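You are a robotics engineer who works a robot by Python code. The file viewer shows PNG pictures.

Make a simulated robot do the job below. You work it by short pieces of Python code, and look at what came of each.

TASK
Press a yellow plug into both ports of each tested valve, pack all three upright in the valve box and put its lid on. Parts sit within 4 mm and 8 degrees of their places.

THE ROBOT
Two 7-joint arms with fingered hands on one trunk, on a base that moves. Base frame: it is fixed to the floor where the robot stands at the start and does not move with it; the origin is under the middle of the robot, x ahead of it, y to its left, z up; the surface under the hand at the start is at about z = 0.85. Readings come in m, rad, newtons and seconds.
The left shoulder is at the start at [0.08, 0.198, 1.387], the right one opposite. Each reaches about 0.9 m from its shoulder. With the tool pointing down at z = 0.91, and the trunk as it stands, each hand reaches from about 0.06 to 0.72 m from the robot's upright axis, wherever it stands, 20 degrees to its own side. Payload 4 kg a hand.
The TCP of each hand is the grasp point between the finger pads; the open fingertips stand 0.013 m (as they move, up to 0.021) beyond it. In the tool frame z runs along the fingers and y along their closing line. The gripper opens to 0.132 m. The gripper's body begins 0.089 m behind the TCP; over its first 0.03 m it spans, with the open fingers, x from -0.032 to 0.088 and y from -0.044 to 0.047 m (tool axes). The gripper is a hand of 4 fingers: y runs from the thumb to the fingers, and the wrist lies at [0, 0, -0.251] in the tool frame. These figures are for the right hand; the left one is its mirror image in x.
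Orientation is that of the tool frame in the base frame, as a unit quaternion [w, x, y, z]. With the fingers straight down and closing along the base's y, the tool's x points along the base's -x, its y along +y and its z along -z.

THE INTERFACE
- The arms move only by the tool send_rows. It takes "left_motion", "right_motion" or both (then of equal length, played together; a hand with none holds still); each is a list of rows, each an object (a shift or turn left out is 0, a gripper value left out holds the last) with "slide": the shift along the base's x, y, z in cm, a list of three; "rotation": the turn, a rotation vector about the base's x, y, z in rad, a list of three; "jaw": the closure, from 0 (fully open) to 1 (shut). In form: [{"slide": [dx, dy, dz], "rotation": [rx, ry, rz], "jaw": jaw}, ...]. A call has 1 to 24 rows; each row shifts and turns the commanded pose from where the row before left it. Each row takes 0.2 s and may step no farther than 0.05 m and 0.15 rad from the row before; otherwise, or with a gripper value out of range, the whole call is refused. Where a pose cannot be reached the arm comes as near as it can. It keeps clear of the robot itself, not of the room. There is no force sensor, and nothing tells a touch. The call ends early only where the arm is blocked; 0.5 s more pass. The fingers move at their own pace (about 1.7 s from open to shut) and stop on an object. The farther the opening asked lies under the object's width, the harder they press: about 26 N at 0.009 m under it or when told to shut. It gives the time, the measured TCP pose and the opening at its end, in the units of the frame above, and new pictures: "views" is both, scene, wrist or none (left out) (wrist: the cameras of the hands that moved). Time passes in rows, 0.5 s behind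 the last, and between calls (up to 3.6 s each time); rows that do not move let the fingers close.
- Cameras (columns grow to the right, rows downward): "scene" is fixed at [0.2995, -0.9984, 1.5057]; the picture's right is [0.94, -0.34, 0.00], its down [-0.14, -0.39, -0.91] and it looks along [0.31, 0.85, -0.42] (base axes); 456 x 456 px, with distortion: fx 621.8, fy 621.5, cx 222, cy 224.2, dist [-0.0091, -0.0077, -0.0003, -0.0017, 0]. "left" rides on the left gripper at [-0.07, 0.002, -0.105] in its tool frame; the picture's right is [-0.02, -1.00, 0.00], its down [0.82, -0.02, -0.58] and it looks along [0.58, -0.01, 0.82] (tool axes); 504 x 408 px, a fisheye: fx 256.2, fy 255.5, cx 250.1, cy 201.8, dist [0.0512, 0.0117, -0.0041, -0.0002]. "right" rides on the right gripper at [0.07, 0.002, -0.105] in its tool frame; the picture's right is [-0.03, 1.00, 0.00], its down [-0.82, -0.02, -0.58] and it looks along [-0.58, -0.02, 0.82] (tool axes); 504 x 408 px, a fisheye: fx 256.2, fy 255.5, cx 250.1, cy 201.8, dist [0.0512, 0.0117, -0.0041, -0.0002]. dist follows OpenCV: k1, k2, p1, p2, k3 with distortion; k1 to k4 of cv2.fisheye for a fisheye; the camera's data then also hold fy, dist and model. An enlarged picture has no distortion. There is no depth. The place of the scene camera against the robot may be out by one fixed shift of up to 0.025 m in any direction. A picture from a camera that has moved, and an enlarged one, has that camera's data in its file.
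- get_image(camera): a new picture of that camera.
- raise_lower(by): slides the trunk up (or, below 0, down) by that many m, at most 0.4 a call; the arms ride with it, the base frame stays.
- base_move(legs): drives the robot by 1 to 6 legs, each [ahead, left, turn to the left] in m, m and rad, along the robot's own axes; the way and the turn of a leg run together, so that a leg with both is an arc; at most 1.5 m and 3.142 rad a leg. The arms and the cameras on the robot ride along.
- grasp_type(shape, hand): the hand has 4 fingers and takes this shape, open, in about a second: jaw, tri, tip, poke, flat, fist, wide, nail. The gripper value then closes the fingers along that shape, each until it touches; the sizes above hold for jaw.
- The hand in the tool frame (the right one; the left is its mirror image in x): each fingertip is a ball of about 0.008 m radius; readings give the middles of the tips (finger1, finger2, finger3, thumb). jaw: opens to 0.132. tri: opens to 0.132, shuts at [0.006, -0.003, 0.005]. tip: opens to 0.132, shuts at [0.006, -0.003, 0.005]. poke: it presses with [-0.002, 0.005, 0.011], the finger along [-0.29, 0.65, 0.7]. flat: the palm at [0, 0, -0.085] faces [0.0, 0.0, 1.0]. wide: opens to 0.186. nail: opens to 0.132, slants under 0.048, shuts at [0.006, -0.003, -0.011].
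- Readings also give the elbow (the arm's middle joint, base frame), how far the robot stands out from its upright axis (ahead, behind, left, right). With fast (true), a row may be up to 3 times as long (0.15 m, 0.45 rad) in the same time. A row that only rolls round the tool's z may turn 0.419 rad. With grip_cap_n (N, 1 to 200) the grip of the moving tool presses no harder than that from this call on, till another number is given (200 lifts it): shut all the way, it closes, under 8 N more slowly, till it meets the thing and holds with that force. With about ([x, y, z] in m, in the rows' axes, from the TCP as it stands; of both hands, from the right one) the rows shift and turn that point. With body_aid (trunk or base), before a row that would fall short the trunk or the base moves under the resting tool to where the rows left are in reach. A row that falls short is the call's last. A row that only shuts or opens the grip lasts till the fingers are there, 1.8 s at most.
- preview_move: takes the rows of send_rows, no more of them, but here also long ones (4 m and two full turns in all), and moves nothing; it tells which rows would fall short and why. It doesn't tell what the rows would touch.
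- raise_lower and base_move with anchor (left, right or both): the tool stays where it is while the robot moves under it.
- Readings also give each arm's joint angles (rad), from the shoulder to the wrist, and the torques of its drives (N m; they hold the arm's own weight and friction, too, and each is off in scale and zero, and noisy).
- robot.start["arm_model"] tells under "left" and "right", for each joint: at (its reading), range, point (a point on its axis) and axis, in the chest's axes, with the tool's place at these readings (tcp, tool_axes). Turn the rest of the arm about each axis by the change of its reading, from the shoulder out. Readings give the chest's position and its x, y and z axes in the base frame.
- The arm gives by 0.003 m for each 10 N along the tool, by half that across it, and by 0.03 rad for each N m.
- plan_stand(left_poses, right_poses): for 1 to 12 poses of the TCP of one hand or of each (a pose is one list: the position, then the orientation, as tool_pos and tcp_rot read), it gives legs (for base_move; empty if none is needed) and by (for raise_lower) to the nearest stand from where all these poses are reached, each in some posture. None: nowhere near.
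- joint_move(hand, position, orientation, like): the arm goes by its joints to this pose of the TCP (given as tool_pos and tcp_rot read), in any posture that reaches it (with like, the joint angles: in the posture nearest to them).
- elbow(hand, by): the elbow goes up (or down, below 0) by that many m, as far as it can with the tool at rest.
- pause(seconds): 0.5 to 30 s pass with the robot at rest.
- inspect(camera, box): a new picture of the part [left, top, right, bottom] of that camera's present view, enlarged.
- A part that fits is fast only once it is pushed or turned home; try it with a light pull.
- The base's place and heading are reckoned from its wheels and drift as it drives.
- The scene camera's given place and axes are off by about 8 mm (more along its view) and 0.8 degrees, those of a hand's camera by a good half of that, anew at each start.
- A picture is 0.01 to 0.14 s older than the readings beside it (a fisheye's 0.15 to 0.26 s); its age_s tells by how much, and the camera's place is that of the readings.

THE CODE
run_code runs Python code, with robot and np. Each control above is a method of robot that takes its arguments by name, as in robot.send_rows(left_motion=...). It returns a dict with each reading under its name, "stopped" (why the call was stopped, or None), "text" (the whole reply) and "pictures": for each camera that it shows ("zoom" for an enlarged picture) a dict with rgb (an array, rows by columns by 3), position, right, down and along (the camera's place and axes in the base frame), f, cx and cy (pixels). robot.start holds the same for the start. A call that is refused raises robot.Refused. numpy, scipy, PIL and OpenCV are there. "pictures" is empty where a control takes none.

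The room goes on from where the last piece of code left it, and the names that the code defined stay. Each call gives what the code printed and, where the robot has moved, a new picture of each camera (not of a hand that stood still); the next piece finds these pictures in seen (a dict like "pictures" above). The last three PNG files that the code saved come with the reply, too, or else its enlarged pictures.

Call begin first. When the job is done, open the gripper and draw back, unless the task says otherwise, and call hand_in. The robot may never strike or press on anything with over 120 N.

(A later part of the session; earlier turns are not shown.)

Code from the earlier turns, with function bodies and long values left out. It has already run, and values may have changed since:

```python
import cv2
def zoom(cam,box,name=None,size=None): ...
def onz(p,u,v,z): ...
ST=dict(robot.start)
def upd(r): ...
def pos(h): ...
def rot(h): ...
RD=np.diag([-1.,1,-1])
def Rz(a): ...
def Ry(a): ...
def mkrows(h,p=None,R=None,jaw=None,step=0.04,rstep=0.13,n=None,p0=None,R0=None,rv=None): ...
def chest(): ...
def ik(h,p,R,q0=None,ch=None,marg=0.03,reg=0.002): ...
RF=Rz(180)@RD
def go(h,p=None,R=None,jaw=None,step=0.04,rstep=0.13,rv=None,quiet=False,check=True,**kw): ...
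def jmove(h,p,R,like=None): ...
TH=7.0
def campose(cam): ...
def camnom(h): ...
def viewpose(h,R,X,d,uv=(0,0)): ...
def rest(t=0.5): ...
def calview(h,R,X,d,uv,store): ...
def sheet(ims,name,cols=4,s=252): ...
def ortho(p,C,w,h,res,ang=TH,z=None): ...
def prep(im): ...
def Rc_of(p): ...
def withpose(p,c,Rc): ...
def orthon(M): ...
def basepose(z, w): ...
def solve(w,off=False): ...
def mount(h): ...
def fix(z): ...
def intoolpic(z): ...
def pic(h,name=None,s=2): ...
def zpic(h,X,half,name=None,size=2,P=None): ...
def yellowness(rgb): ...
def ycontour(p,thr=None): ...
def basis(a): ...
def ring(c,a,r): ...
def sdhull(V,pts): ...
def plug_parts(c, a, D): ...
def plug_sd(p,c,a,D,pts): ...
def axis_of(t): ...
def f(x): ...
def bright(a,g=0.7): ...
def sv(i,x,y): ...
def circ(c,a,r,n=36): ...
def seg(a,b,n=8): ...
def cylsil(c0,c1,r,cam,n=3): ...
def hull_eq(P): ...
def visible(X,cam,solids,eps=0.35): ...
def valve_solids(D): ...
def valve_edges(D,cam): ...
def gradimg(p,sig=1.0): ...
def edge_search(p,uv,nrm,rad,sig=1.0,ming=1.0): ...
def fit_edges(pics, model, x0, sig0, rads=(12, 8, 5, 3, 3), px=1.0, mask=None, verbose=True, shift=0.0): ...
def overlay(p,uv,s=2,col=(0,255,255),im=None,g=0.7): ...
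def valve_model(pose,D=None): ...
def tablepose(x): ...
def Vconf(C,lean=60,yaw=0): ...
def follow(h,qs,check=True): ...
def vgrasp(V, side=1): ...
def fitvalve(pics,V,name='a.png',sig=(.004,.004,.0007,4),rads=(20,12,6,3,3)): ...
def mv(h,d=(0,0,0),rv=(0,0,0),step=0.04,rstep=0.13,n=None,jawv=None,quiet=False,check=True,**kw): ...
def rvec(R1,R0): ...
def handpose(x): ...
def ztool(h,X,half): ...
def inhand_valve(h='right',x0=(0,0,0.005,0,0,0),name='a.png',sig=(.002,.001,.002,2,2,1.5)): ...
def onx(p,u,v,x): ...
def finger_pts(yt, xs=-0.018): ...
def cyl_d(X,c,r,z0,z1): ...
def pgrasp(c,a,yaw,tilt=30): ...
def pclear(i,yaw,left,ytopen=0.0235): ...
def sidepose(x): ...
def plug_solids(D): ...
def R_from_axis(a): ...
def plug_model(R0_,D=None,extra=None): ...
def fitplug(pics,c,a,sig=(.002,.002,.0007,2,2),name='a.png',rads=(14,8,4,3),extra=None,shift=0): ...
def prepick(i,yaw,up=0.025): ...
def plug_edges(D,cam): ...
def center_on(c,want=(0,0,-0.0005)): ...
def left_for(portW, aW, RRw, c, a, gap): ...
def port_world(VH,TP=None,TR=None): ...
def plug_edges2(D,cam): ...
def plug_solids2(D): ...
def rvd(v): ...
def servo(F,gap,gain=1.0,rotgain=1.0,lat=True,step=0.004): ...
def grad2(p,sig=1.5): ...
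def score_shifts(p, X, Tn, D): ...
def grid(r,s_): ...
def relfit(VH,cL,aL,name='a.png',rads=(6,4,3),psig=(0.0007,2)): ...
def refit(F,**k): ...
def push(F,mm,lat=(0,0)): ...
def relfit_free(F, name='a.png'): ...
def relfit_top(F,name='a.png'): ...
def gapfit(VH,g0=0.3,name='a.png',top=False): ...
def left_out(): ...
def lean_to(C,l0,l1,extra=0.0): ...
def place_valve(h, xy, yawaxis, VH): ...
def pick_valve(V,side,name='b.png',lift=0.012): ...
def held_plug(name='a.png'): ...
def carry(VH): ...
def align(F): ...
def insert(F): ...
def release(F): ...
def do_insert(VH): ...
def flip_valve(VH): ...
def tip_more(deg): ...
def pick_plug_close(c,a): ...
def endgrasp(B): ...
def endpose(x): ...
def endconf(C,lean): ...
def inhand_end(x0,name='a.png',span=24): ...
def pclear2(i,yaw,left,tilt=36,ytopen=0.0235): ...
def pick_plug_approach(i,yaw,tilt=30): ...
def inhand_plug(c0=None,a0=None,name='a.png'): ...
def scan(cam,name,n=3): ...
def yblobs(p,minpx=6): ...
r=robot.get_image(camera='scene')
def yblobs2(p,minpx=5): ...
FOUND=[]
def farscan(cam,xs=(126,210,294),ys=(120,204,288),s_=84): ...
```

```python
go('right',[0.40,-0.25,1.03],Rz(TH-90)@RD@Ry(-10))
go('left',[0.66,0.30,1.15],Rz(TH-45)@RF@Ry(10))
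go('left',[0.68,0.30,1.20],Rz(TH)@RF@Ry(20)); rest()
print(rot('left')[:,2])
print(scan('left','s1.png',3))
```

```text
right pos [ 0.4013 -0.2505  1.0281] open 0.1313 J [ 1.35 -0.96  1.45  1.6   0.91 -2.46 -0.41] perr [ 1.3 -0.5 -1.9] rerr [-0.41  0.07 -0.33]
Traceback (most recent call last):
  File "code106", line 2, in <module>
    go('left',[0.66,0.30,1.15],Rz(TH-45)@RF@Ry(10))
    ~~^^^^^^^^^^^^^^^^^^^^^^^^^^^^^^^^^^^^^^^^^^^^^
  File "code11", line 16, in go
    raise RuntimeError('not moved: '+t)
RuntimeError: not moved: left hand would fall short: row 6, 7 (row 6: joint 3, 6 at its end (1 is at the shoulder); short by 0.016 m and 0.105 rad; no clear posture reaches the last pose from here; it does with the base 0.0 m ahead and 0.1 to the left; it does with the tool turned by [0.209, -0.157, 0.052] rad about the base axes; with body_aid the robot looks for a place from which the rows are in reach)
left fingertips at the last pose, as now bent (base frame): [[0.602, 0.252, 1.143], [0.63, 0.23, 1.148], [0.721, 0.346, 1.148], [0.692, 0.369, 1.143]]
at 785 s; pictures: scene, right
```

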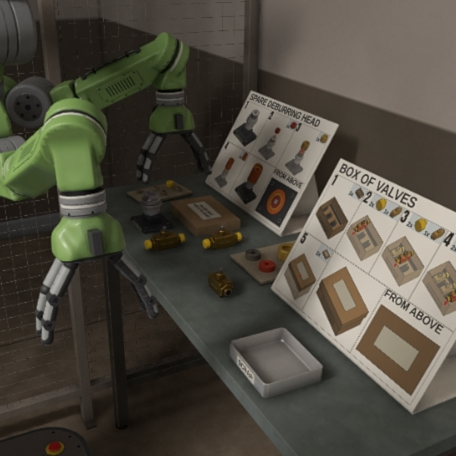

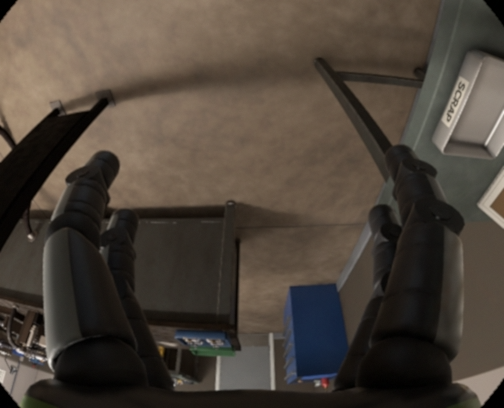

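```python
def trygo(h,p,R,**kw):
    try:
        go(h,p,R,**kw); return True
    except RuntimeError as e:
        print(str(e)[:330]); return False
trygo('left',[0.68,0.32,1.07],Rz(TH-40)@RF@Ry(22))
trygo('left',[0.76,0.30,1.17],Rz(TH)@RF@Ry(40)); rest()
print(rot('left')[:,2])
print(scan('left','s1.png',3))
```

```text
left pos [0.6814 0.3184 1.0709] open 0.1315 J [-0.29 -0.56  1.49  1.21  0.94 -2.22 -1.13] perr [ 1.4 -1.6  0.9] rerr [-0.06 -0.37 -0.15]
left pos [0.7593 0.3007 1.1701] open 0.1315 J [-0.54 -0.32  1.48  1.13  0.35 -2.05 -0.49] perr [-0.7  0.7  0.1] rerr [0.08 0.3  0.11]
[ 0.6359  0.0801 -0.7676]
[(array([0.76, 0.24, 0.86]), array([1.06, 0.13, 0.01]), 6535), (array([0.88, 0.12, 0.86]), array([ 1.5 , -0.3 ,  0.01]), 1891), (array([ 1.14, -0.64,  0.86]), array([ 2.4 , -2.94,  0.01]), 12), (array([ 1.15, -0.45,  0.86]), array([ 2.41, -2.28,  0.01]), 42), (array([ 1.24, -0.57,  0.86]), array([ 2.72, -2.7 ,  0.01]), 25), (array([ 1.49, -1.1 ,  0.86]), array([ 3.59, -4.5 ,  0.01]), 295), (array([ 1.45, -0.82,  0.86]), array([ 3.48, -3.56,  0.01]), 290), (array([0.99, 0.33, 0.86]), array([1.87, 0.45, 0.01]), 1187), (array([1.07, 0.53, 0.86]), array([2.14, 1.13, 0.01]), 212), (array([1.44, 0.39, 0.86]), array([3.43, 0.65, 0.01]), 279), (array([0.7 , 0.65, 0.86]), array([0.88, 1.54, 0.01]), 96), (array([0.71, 0.6 , 0.86]), array([0.92, 1.38, 0.01]), 63), (array([0.71, 0.65, 0.86]), array([0.9 , 1.53, 0.01]), 11), (array([0.75, 0.65, 0.86]), array([1.04, 1.54, 0.01]), 1084), (array([1.48, 0.4 , 0.86]), array([3.56, 0.67, 0.01]), 1463), (array([1.74, 0.29, 0.86]), array([4.46, 0.29, 0.01]), 988), (array([1.07, 0.54, 0.86]), array([2.13, 1.16, 0.01]), 55), (array([-0.05,  0.37,  0.86]), array([-1.72,  0.58,  0.01]), 12), (array([-0.04,  0.49,  0.86]), array([-1.69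,  0.98,  0.01]), 14), (array([-0.05,  0.37,  0.86]), array([-1.73,  0.58,  0.01]), 31), (array([-0.02,  0.39,  0.86]), array([-1.65,  0.64,  0.01]), 28)]
at 790 s; pictures: scene, left, s1.png
```

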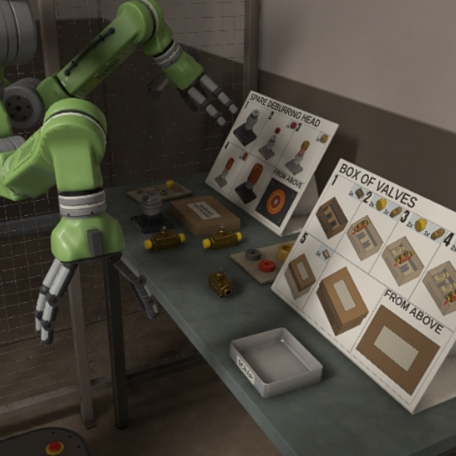

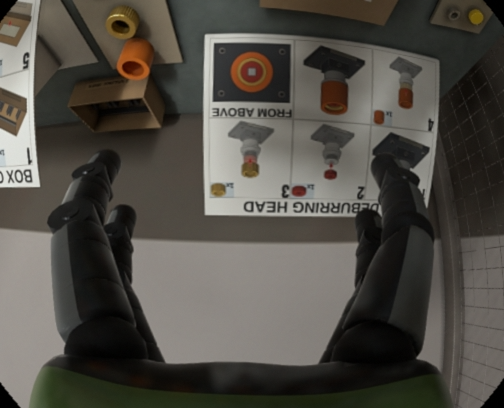

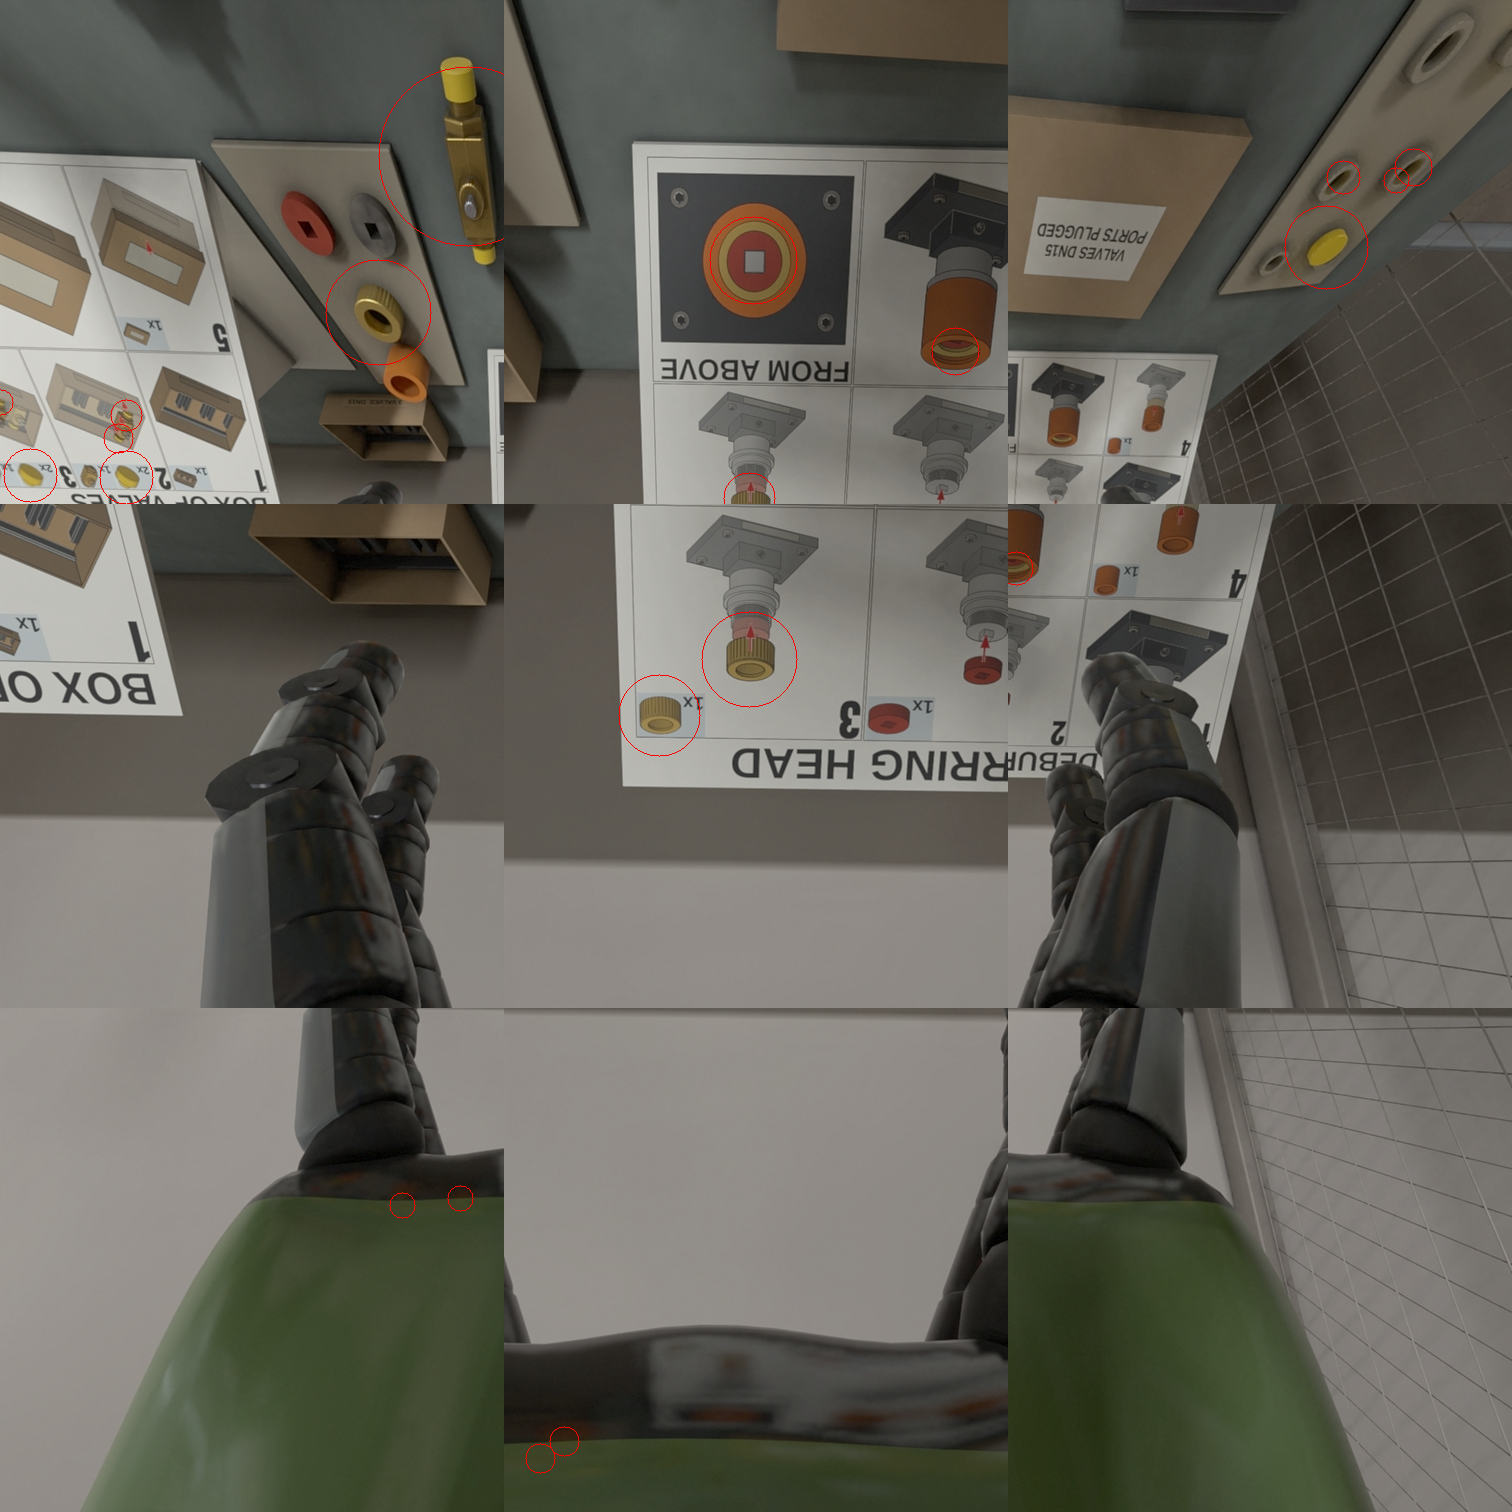

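```python
trygo('left',[0.66,0.42,1.08],Rz(TH)@RF@Ry(22))
trygo('left',[0.52,0.52,1.02],Rz(TH+30)@RF@Ry(8)); rest()
print(ST['left_elbow'],ST['stands out'])
print(scan('left','s1.png',3))
trygo('left',[0.42,0.58,0.98],Rz(TH+90)@RF@Ry(0)); rest()
print(ST['left_elbow'],ST['stands out'])
print(scan('left','s2.png',3))
```

```text
left pos [0.6591 0.4198 1.0811] open 0.1315 J [-0.19 -0.71  1.54  1.39  0.78 -2.31 -0.56] perr [-0.9 -0.2  1.1] rerr [-0.26  0.04  0.31]
not moved: left hand would fall short: row 5 (row 5: the arm would meet the robot's body; short by 0.027 m and 0.087 rad; the last pose is in reach with the trunk moved by 0.05 m; with body_aid the robot looks for a place from which the rows are in reach)
left fingertips at the last pose, as now bent (base frame): [[0.551, 0.451
[0.3007, 0.4263, 1.1612] [0.504, 0.275, 0.281, 0.522]
[(array([0.63, 0.28, 0.86]), array([ 0.85, -0.1 ,  0.01]), 4734), (array([0.69, 0.04, 0.86]), array([ 1.11, -1.03,  0.01]), 2245), (array([0.76, 0.24, 0.86]), array([ 1.37, -0.25,  0.01]), 1492), (array([0.89, 0.11, 0.86]), array([ 1.89, -0.74,  0.01]), 915), (array([0.65, 0.64, 0.86]), array([0.96, 1.3 , 0.01]), 6), (array([0.75, 0.65, 0.86]), array([1.35, 1.34, 0.01]), 321), (array([0.78, 0.24, 0.86]), array([ 1.44, -0.25,  0.01]), 3841), (array([0.89, 0.11, 0.86]), array([ 1.87, -0.74,  0.01]), 2742), (array([1.02, 0.29, 0.86]), array([ 2.4 , -0.06,  0.01]), 70), (array([ 2.47, -0.06,  0.86]), array([ 8.03, -1.42,  0.01]), 308), (array([1.02, 0.31, 0.86]), array([2.38, 0.02, 0.01]), 1254), (array([1.14, 0.49, 0.86]), array([2.84, 0.74, 0.01]), 235), (array([1.81, 0.21, 0.86]), array([ 5.46, -0.34,  0.01]), 752), (array([0.7 , 0.65, 0.86]), array([1.15, 1.35, 0.01]), 22), (array([0.72, 0.6 , 0.86]), array([1.2 , 1.16, 0.01]), 10), (array([0.75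, 0.65, 0.86]), array([1.35, 1.34, 0.01]), 996), (array([ 1.5 , -0.96,  0.86]), array([ 4.26, -4.92,  0.01]), 43), (array([ 2.06, -1.66,  0.86]), array([ 6.44, -7.64,  0.01]), 231), (array([1.89, 0.2 , 0.86]), array([ 5.76, -0.38,  0.01]), 76), (array([ 2.47, -0.06,  0.86]), array([ 8.03, -1.42,  0.01]), 60), (array([1.86, 0.21, 0.86]), array([ 5.65, -0.36,  0.01]), 732), (array([ 2.47, -0.05,  0.86]), array([ 8.02, -1.36,  0.01]), 293)]
not moved: left hand would fall short: row 8, 9, 10, 11, 12, 13 (row 8: the arm would meet the robot's body; short by 0.022 m and 0.122 rad; the last pose is in reach with the trunk moved by 0.05 m; with body_aid the robot looks for a place from which the rows are in reach)
left fingertips at the last pose, as now bent (base fra
[0.3007, 0.4263, 1.1612] [0.504, 0.275, 0.281, 0.522]
[(array([0.63, 0.28, 0.86]), array([ 0.85, -0.1 ,  0.01]), 4626), (array([0.69, 0.04, 0.86]), array([ 1.11, -1.04,  0.01]), 2654), (array([0.76, 0.24, 0.86]), array([ 1.37, -0.25,  0.01]), 1508), (array([0.89, 0.11, 0.86]), array([ 1.89, -0.75,  0.01]), 921), (array([0.65, 0.64, 0.86]), array([0.96, 1.3 , 0.01]), 9), (array([0.75, 0.65, 0.86]), array([1.35, 1.34, 0.01]), 319), (array([0.78, 0.24, 0.86]), array([ 1.44, -0.25,  0.01]), 3868), (array([0.89, 0.11, 0.86]), array([ 1.87, -0.73,  0.01]), 2730), (array([1.02, 0.29, 0.86]), array([ 2.4 , -0.06,  0.01]), 64), (array([ 2.46, -0.06,  0.86]), array([ 7.99, -1.4 ,  0.01]), 328), (array([1.02, 0.31, 0.86]), array([2.38, 0.02, 0.01]), 1251), (array([1.14, 0.49, 0.86]), array([2.84, 0.74, 0.01]), 247), (array([1.81, 0.22, 0.86]), array([ 5.46, -0.33,  0.01]), 801), (array([0.7 , 0.65, 0.86]), array([1.15, 1.35, 0.01]), 22), (array([0.72, 0.6 , 0.86]), array([1.2 , 1.16, 0.01]), 9), (array([0.75, 0.65, 0.86]),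 array([1.35, 1.34, 0.01]), 992), (array([ 1.5 , -0.95,  0.86]), array([ 4.24, -4.89,  0.01]), 44), (array([ 2.05, -1.65,  0.86]), array([ 6.41, -7.59,  0.01]), 224), (array([1.88, 0.21, 0.86]), array([ 5.74, -0.37,  0.01]), 77), (array([ 2.46, -0.06,  0.86]), array([ 8.  , -1.41,  0.01]), 59), (array([1.86, 0.21, 0.86]), array([ 5.64, -0.36,  0.01]), 711), (array([ 2.46, -0.04,  0.86]), array([ 8.01, -1.35,  0.01]), 290)]
at 793 s; pictures: scene, left, s1.png, s2.png
```

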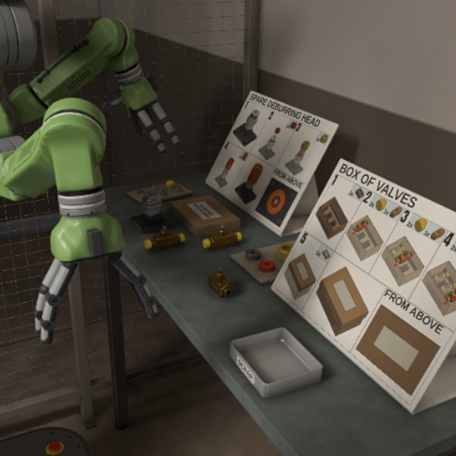

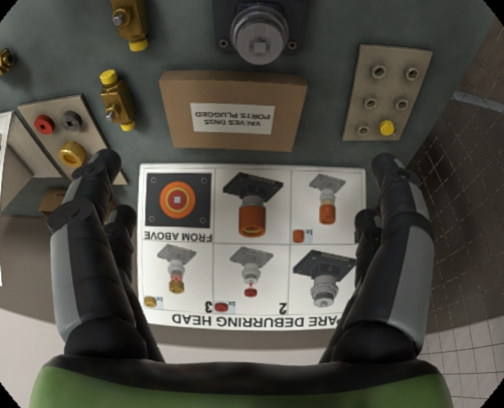

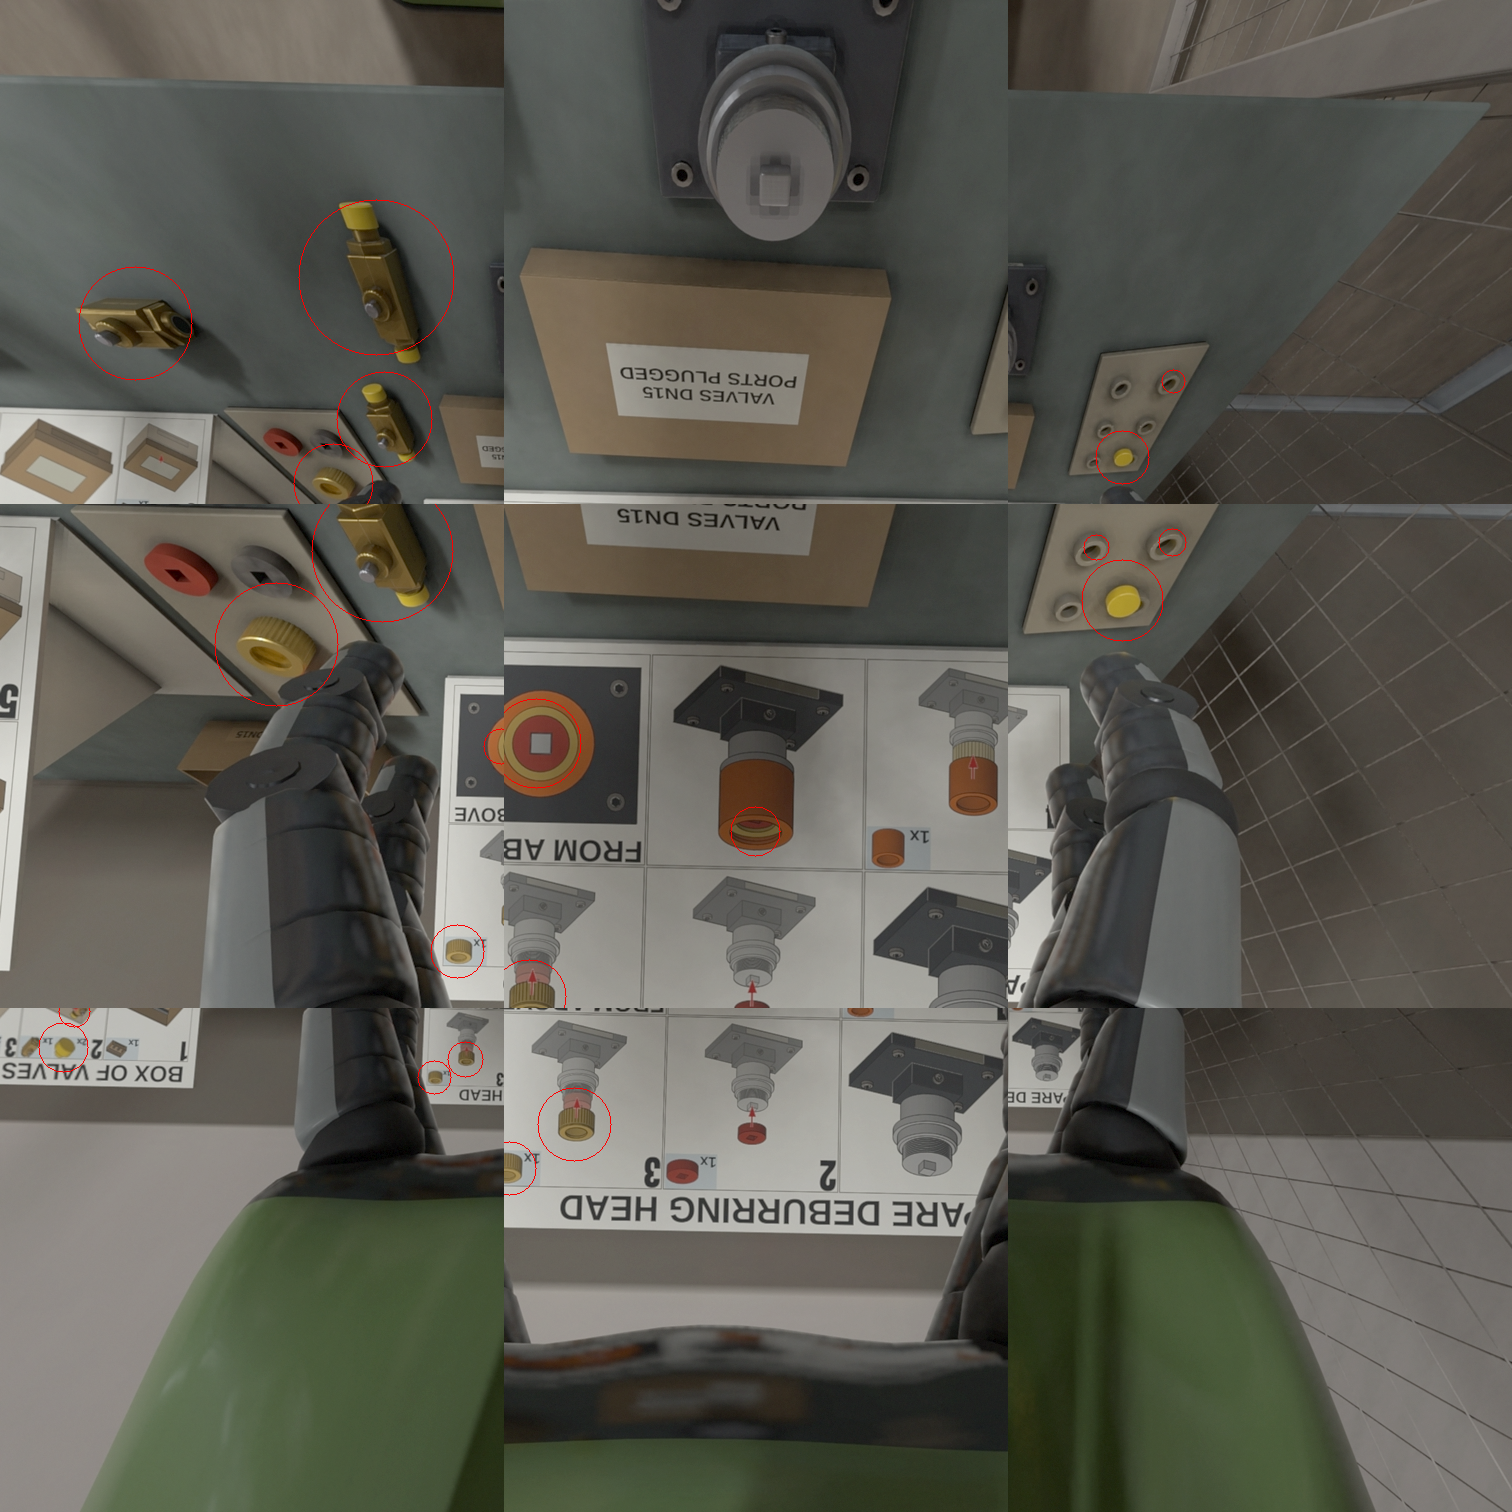

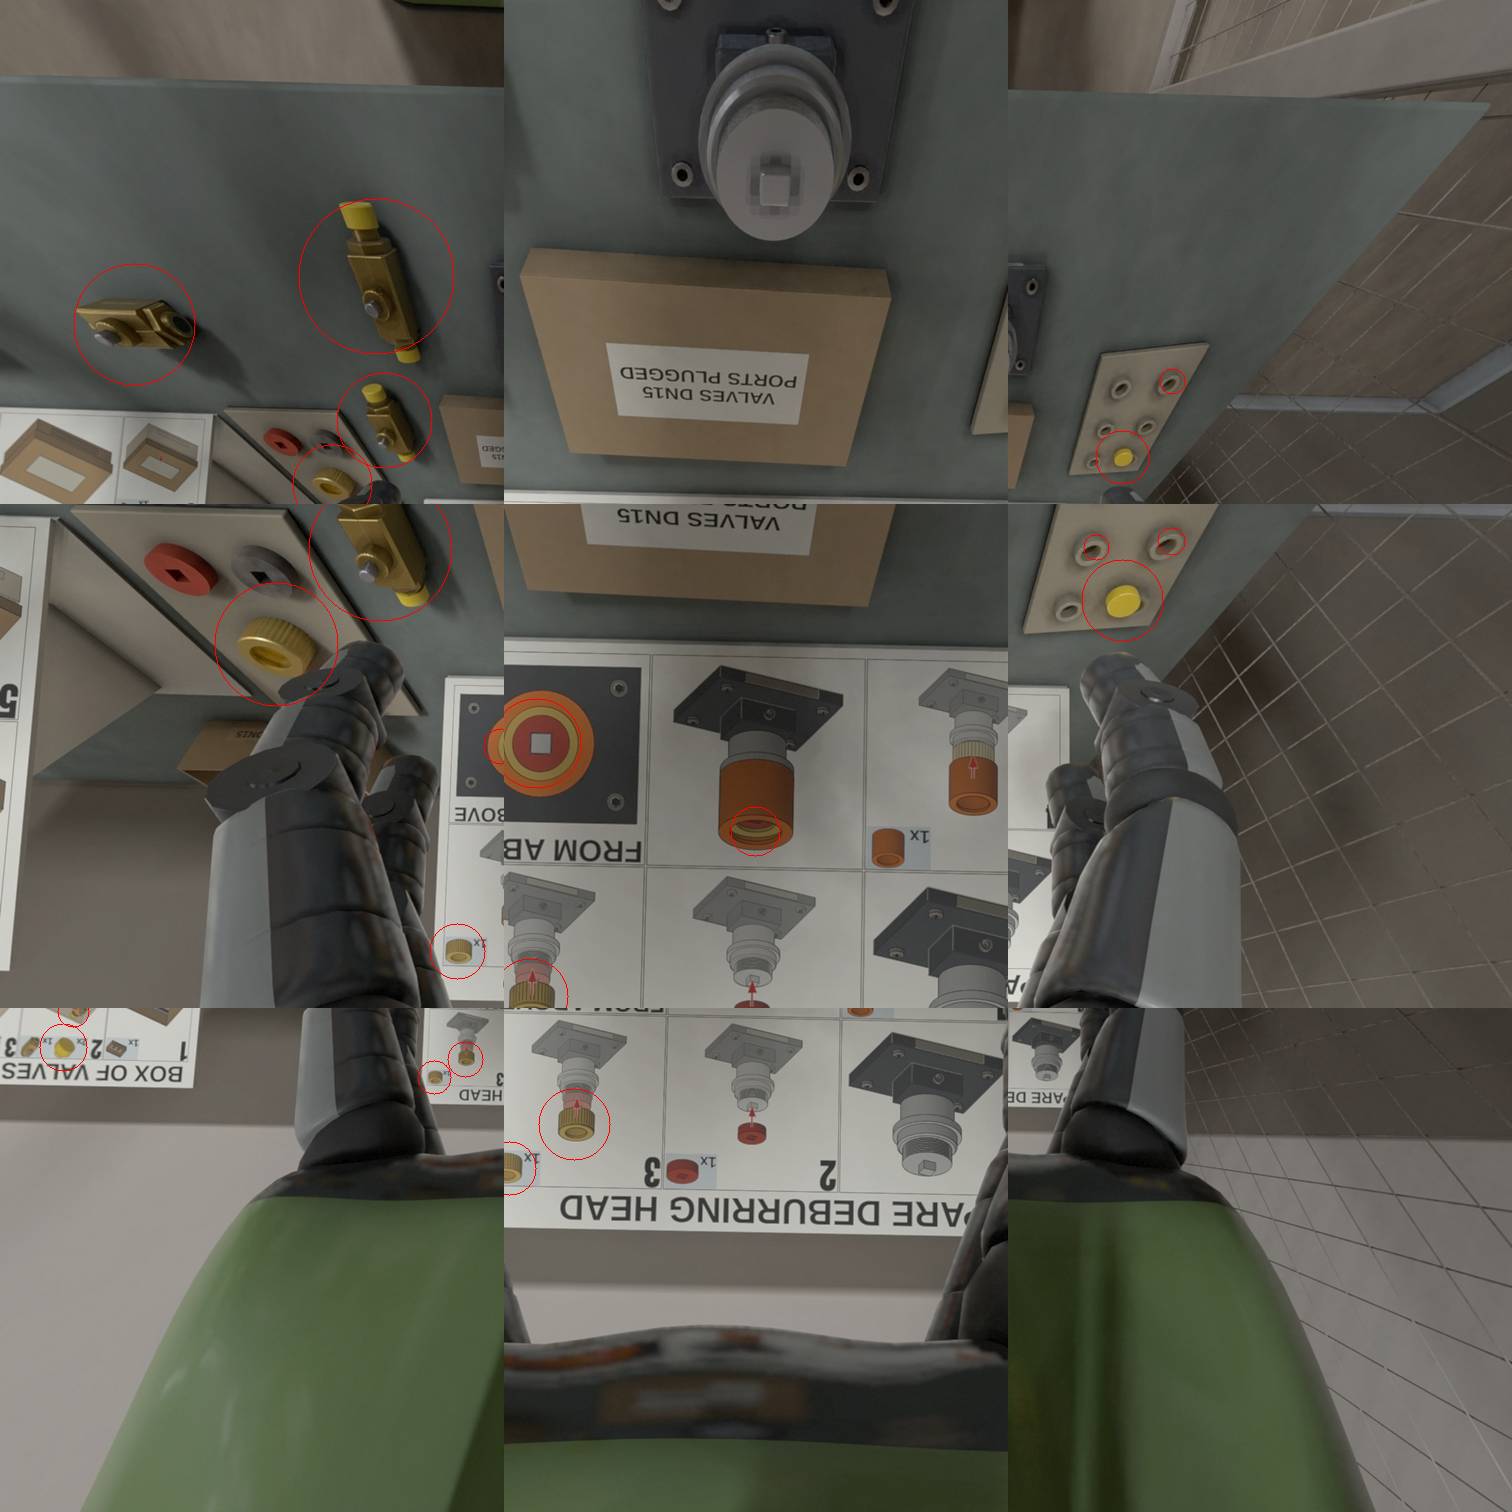

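```python
def okgo(h,p,R):
    t=robot.preview_move(**{h+'_motion':mkrows(h,p,R,n=16)})['text']
    return 'every row is in reach' in t, t[:200]
for p in ([0.58,0.58,0.99],[0.52,0.60,0.97],[0.45,0.62,0.96]):
    for yw,tl in ((60,10),(90,0),(90,10),(120,0),(-120,0)):
        print(p,yw,tl,okgo('left',p,Rz(TH+yw)@RF@Ry(tl))[0],np.round(ik('left',np.array(p),Rz(TH+yw)@RF@Ry(tl))[0],2))
```

```text
[0.58, 0.58, 0.99] 60 10 True [ 0.23 -0.76  1.53  1.17  0.71 -2.3   0.05]
[0.58, 0.58, 0.99] 90 0 True [ 0.32 -0.66  1.63  0.92  0.93 -2.43  0.61]
[0.58, 0.58, 0.99] 90 10 True [ 0.2  -0.72  1.63  0.98  0.7  -2.35  0.62]
[0.58, 0.58, 0.99] 120 0 True [ 0.32 -0.66  1.63  0.92  0.93 -2.43  1.14]
[0.58, 0.58, 0.99] -120 0 True [ 0.32 -0.46  1.24  1.27  1.27 -2.83 -2.72]
[0.52, 0.6, 0.97] 60 10 True [ 0.37 -0.92  1.44  1.41  0.69 -2.23 -0.13]
[0.52, 0.6, 0.97] 90 0 True [ 0.46 -0.88  1.63  1.11  0.88 -2.35  0.42]
[0.52, 0.6, 0.97] 90 10 True [ 0.33 -0.92  1.55  1.24  0.66 -2.29  0.46]
[0.52, 0.6, 0.97] 120 0 True [ 0.46 -0.88  1.63  1.11  0.88 -2.35  0.94]
[0.52, 0.6, 0.97] -120 0 True [ 0.46 -0.58  1.13  1.5   1.27 -2.83 -2.86]
[0.45, 0.62, 0.96] 60 10 True [ 0.6  -1.01  1.26  1.68  0.71 -2.22 -0.35]
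[0.45, 0.62, 0.96] 90 0 True [ 0.67 -1.04  1.55  1.34  0.87 -2.34  0.21]
[0.45, 0.62, 0.96] 90 10 True [ 0.53 -1.06  1.41  1.52  0.65 -2.24  0.24]
[0.45, 0.62, 0.96] 120 0 True [ 0.67 -1.02  1.52  1.36  0.89 -2.37  0.75]
[0.45, 0.62, 0.96] -120 0 False [ 0.61 -0.69  1.04  1.7   1.25 -2.83 -2.97]
at 793 s; pictures: scene
```

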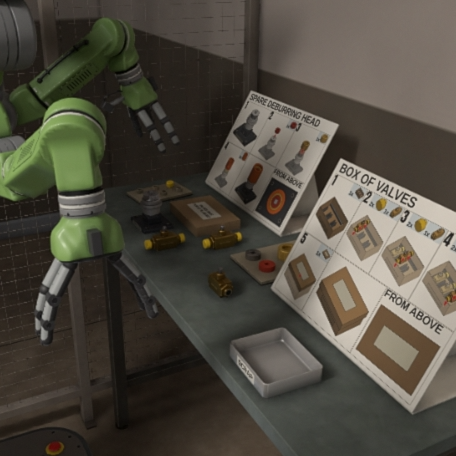

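```python
def scan2(cam,name,n=3,ymax=380,s=400):
    W,H=504,408; tiles=[]; out=[]
    s_=int(np.ceil(W/n)); ys=np.linspace(0,ymax-s_,int(np.ceil(ymax/s_-0.3))).astype(int); xs=np.linspace(0,W-s_,n).astype(int)
    for y in ys:
        for x in xs:
            p=zoom(cam,[int(x),int(y),int(x+s_),int(y+s_)])
            p['cam']=cam; p['tp']=pos(cam); p['tR']=rot(cam); p=fix(p)
            im=bright(p['rgb'],0.6).copy()
            for c,ar in yblobs2(p):
                cv2.circle(im,(int(c[0]),int(c[1])),int(12+np.sqrt(ar)),(255,0,0),1)
                out.append((tuple(np.round(onz(p,*c,0.01)[:2],2).tolist()),int(ar)))
            tiles.append(im)
    sheet(tiles,name,n,s); return out
go('left',[0.56,0.54,1.02],Rz(TH+45)@RF@Ry(12))
go('left',[0.42,0.62,0.96],Rz(TH+90)@RF@Ry(0)); rest()
print(scan2('left','s1.png',3,ymax=336,s=504))
go('left',[0.40,0.62,0.95],Rz(TH+160)@RF@Ry(0)); rest()
print(scan2('left','s2.png',3,ymax=336,s=504))
```

```text
STOPPED: stopped in row 7 (left hand): the arm was blocked (arm near the robot's body); the commanded pose is now the measured one
t: 795.1
left_tool_pos: [0.5767, 0.5198, 1.0304]
left_tcp_rot: [-0.037, 0.92, 0.372, 0.114]
left_opening: 0.1315
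left_shape: jaw
left_fingertips: [[-0.0184, 0.0734, 0.0046], [0.0179, 0.0745, 0.0052], [0.0178, -0.0735, 0.0062], [-0.0195, -0.0746, 0.0055]]
left_joint angles: [0.075, -0.906, 1.538, 1.496, 0.841, -2.47, -0.091]
left_joint torques: [-0.87, 2.61, 12.3, 7.24, -0.16, -0.14, 0.02]
left_elbow: [0.2576, 0.4279, 1.1453]
right_tool_pos: [0.4004, -0.2493, 1.0297]
right_tcp_rot: [0.067, 0.662, 0.744, -0.06]
right_opening: 0.1313
right_shape: jaw
right_fingertips: [[0.0185, 0.0734, 0.007], [-
left pos [0.5767 0.5198 1.0304] open 0.1315 J [ 0.08 -0.91  1.54  1.5   0.84 -2.47 -0.09] perr [ 16.7 -20.2  10.4] rerr [ 0.65 -1.88 -8.07]
Traceback (most recent call last):
  File "code110", line 14, in <module>
    go('left',[0.56,0.54,1.02],Rz(TH+45)@RF@Ry(12))
    ~~^^^^^^^^^^^^^^^^^^^^^^^^^^^^^^^^^^^^^^^^^^^^^
  File "code11", line 19, in go
    if r.get('stopped'): raise RuntimeError('stopped')
                         ^^^^^^^^^^^^^^^^^^^^^^^^^^^^^
RuntimeError: stopped
at 795 s; pictures: scene, left
```

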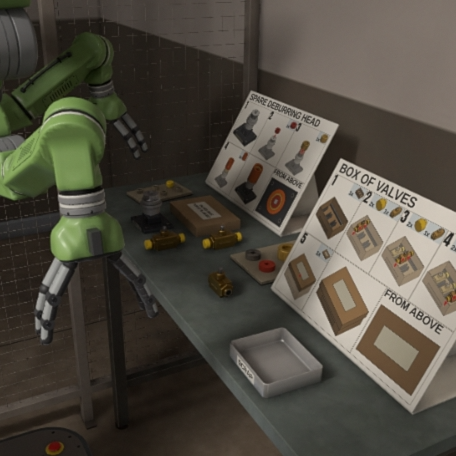

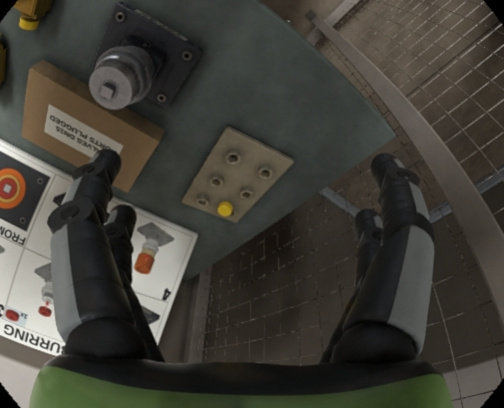

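```python
go('left',[0.61,0.56,1.02],None)
r=upd(robot.elbow(hand='left',by=0.06)); print(r['text'][:200]); print(ST['left_elbow'],ST['left_joint angles'],ST['stands out'])
for p in ([0.50,0.62,0.96],[0.45,0.64,0.95]):
    print(okgo('left',p,Rz(TH+90)@RF@Ry(0)))
```

```text
STOPPED: stopped in row 2 (left hand): the arm was blocked (arm near the robot's body); the commanded pose is now the measured one
t: 796.2
left_tool_pos: [0.5812, 0.5254, 1.0282]
left_tcp_rot: [-0.037, 0.921, 0.372, 0.114]
left_opening: 0.1315
left_shape: jaw
left_fingertips: [[-0.0184, 0.0734, 0.0046], [0.0179, 0.0745, 0.0052], [0.0178, -0.0735, 0.0062], [-0.0195, -0.0746, 0.0055]]
left_joint angles: [0.086, -0.883, 1.532, 1.473, 0.833, -2.456, -0.112]
left_joint torques: [-0.17, 2.89, 12.37, 7.2, -0.04, -0.1, 0.0]
left_elbow: [0.2598, 0.4303, 1.1439]
right_tool_pos: [0.3999, -0.2493, 1.0297]
right_tcp_rot: [0.067, 0.662, 0.744, -0.06]
right_opening: 0.1313
right_shape: jaw
right_fingertips: [[0.0185, 0.0734, 0.007], [-
left pos [0.5812 0.5254 1.0282] open 0.1315 J [ 0.09 -0.88  1.53  1.47  0.83 -2.46 -0.11] perr [-28.8 -34.6   8.2]
Traceback (most recent call last):
  File "code111", line 1, in <module>
    go('left',[0.61,0.56,1.02],None)
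    ~~^^^^^^^^^^^^^^^^^^^^^^^^^^^^^^
  File "code11", line 19, in go
    if r.get('stopped'): raise RuntimeError('stopped')
                         ^^^^^^^^^^^^^^^^^^^^^^^^^^^^^
RuntimeError: stopped
at 796 s; pictures: scene, left
```

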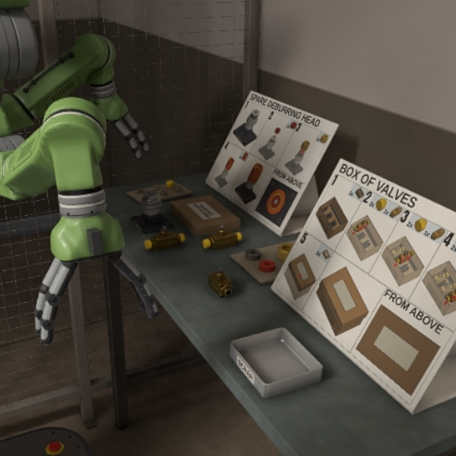

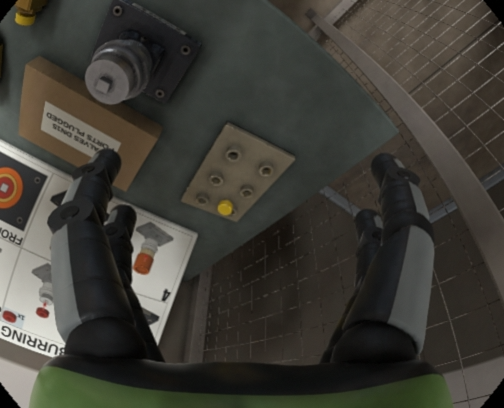

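```python
r=upd(robot.elbow(hand='left',by=0.06)); print(r['text'][:300]); print(ST['left_elbow'],ST['left_joint angles'],ST['stands out'],ST['left_joint torques'])
```

```text
t: 797.1
left_tool_pos: [0.5816, 0.5256, 1.0277]
left_tcp_rot: [-0.036, 0.921, 0.372, 0.113]
left_opening: 0.1315
left_shape: jaw
left_fingertips: [[-0.0184, 0.0734, 0.0046], [0.0179, 0.0745, 0.0052], [0.0178, -0.0735, 0.0062], [-0.0195, -0.0746, 0.0055]]
left_joint angles: [0.087, -0.937, 1.578, 1.
[0.2555, 0.4262, 1.1614] [0.087, -0.937, 1.578, 1.424, 0.757, -2.347, -0.182] [0.482, 0.275, 0.337, 0.522] [-0.72, 2.43, 12.23, 8.2, -0.11, -0.12, 0.03]
at 797 s; pictures: scene
```

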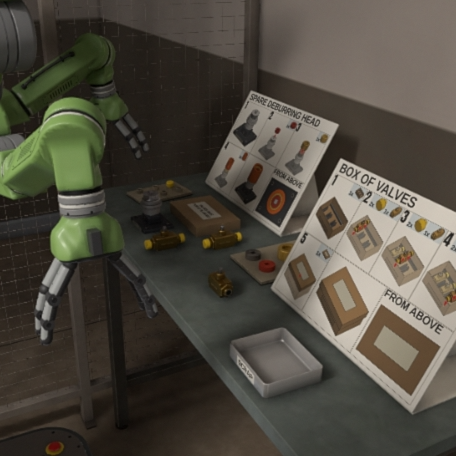

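```python
print(np.round(ik('left',np.array([0.68,0.52,1.02]),rot('left'))[0],2))
trygo('left',[0.68,0.52,1.02],None,step=0.02)
print(ST['left_elbow'],ST['left_joint torques'])
```

```text
[ 0.03 -0.43  1.43  1.03  0.72 -2.31 -0.15]
left pos [0.6799 0.521  1.0212] open 0.1315 J [ 0.02 -0.47  1.48  1.02  0.71 -2.3  -0.16] perr [-0.1  1.   1.2]
[0.3474, 0.4413, 1.1668] [-0.25, 5.46, 13.58, 8.14, -0.28, 0.01, -0.03]
at 799 s; pictures: scene, left
```

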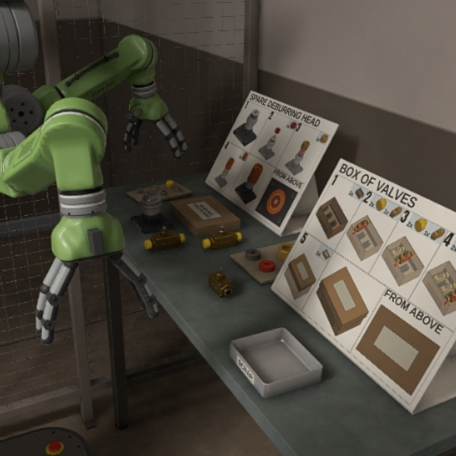

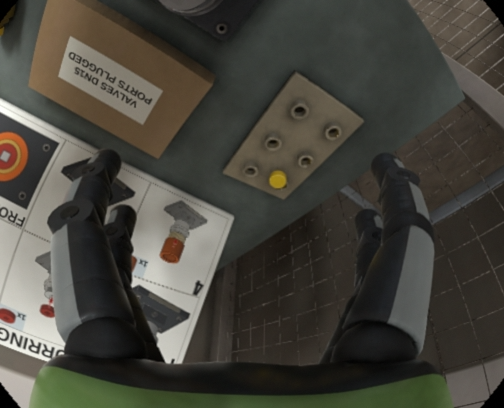

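```python
if trygo('left',[0.63,0.60,1.00],Rz(TH+95)@RF@Ry(3),step=0.03):
    rest(); print(scan2('left','s1.png',3,ymax=380,s=400))
if trygo('left',[0.61,0.60,0.99],Rz(TH+160)@RF@Ry(0),step=0.03):
    rest(); print(scan2('left','s2.png',3,ymax=380,s=400))
```

```text
left pos [0.6299 0.5994 0.9988] open 0.1315 J [ 0.28 -0.41  1.57  0.74  0.87 -2.42  0.72] perr [-0.1 -0.6 -1.2] rerr [0.01 0.09 0.02]
[((1.14, 1.07), 610), ((0.68, 1.02), 25), ((-0.52, 0.68), 13), ((1.13, 5.98), 395), ((0.91, 5.98), 272), ((0.05, 5.74), 302)]
left pos [0.6098 0.6007 0.9918] open 0.1315 J [ 0.34 -0.52  1.68  0.7   0.89 -2.38  1.78] perr [-0.2  0.7  1.8] rerr [ 0.13  0.1  -0.09]
[((1.0, 0.84), 1770), ((0.55, 0.77), 16), ((0.84, 0.63), 389), ((0.79, 0.84), 151), ((0.56, 0.79), 38), ((0.53, 0.8), 5), ((0.49, -0.81), 8472), ((-3.32, 4.1), 17)]
at 804 s; pictures: scene, left, s1.png, s2.png
```

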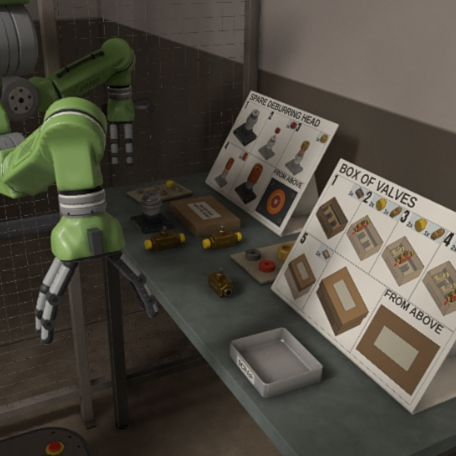

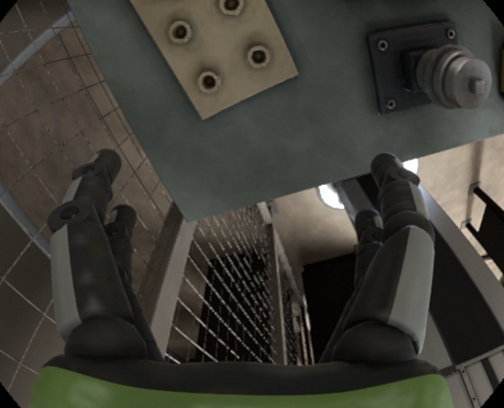

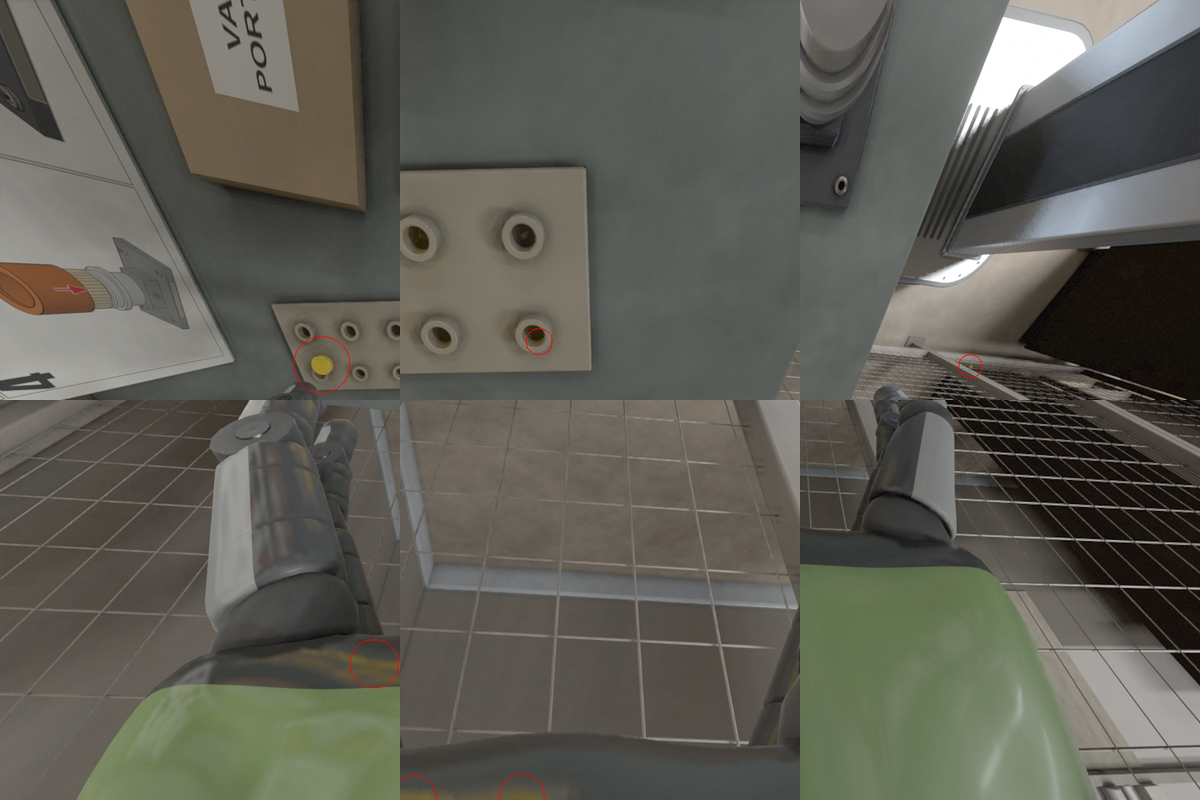

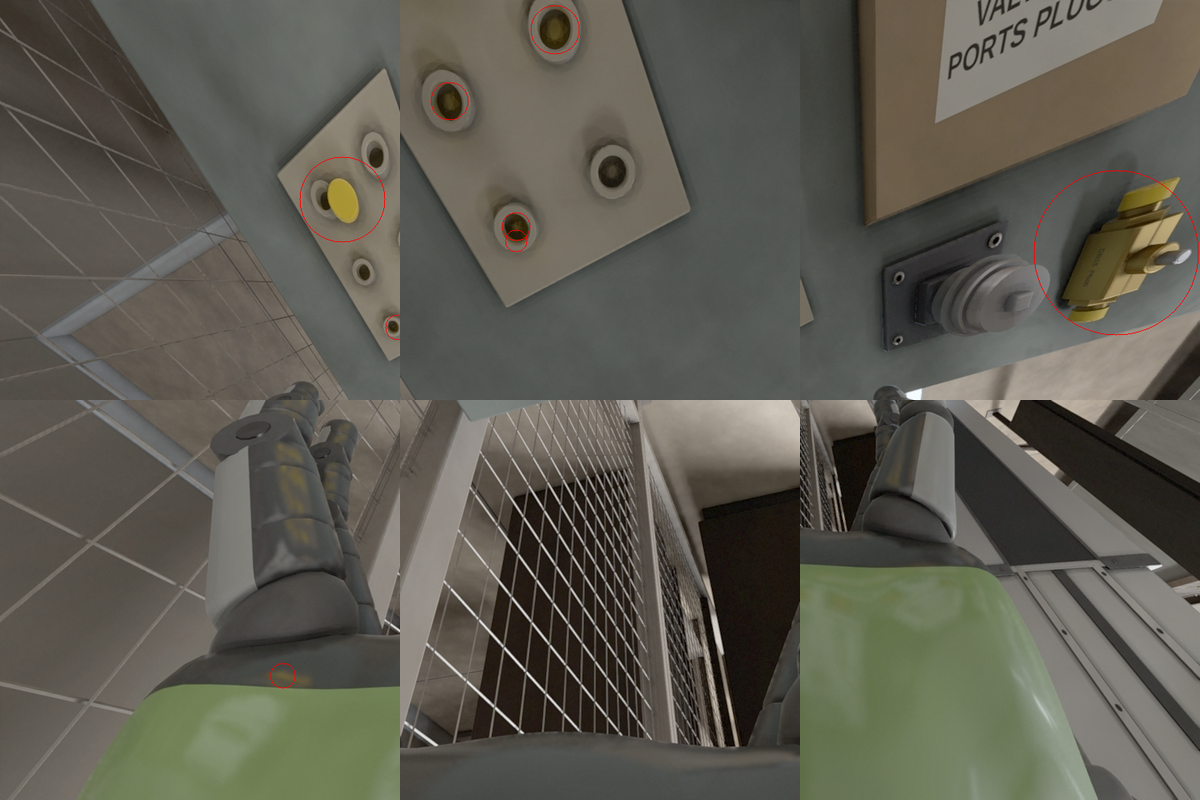

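```python
XS=np.array([-0.525,0.69,0.01])
z1=zpic('left',XS,20)
trygo('left',[0.63,0.52,1.03],Rz(TH+160)@RF@Ry(0),step=0.03); rest()
z2=zpic('left',XS,20)
sheet([bright(z1['rgb'],0.6),bright(z2['rgb'],0.6)],'s1.png',2,600)
for z in (z1,z2):
    print([(np.round(c),np.round(onz(z,*c,0.01),3),a) for c,a in yblobs2(z)])
```

```text
left pos [0.6296 0.5207 1.029 ] open 0.1315 J [ 0.13 -0.52  1.68  0.83  1.08 -2.62  2.17] perr [-0.4  0.7 -1. ] rerr [-0.03 -0.23 -0.1 ]
[]
[(array([253., 247.]), array([-0.519,  0.686,  0.01 ]), np.int32(480))]
at 806 s; pictures: scene, left, s1.png
```

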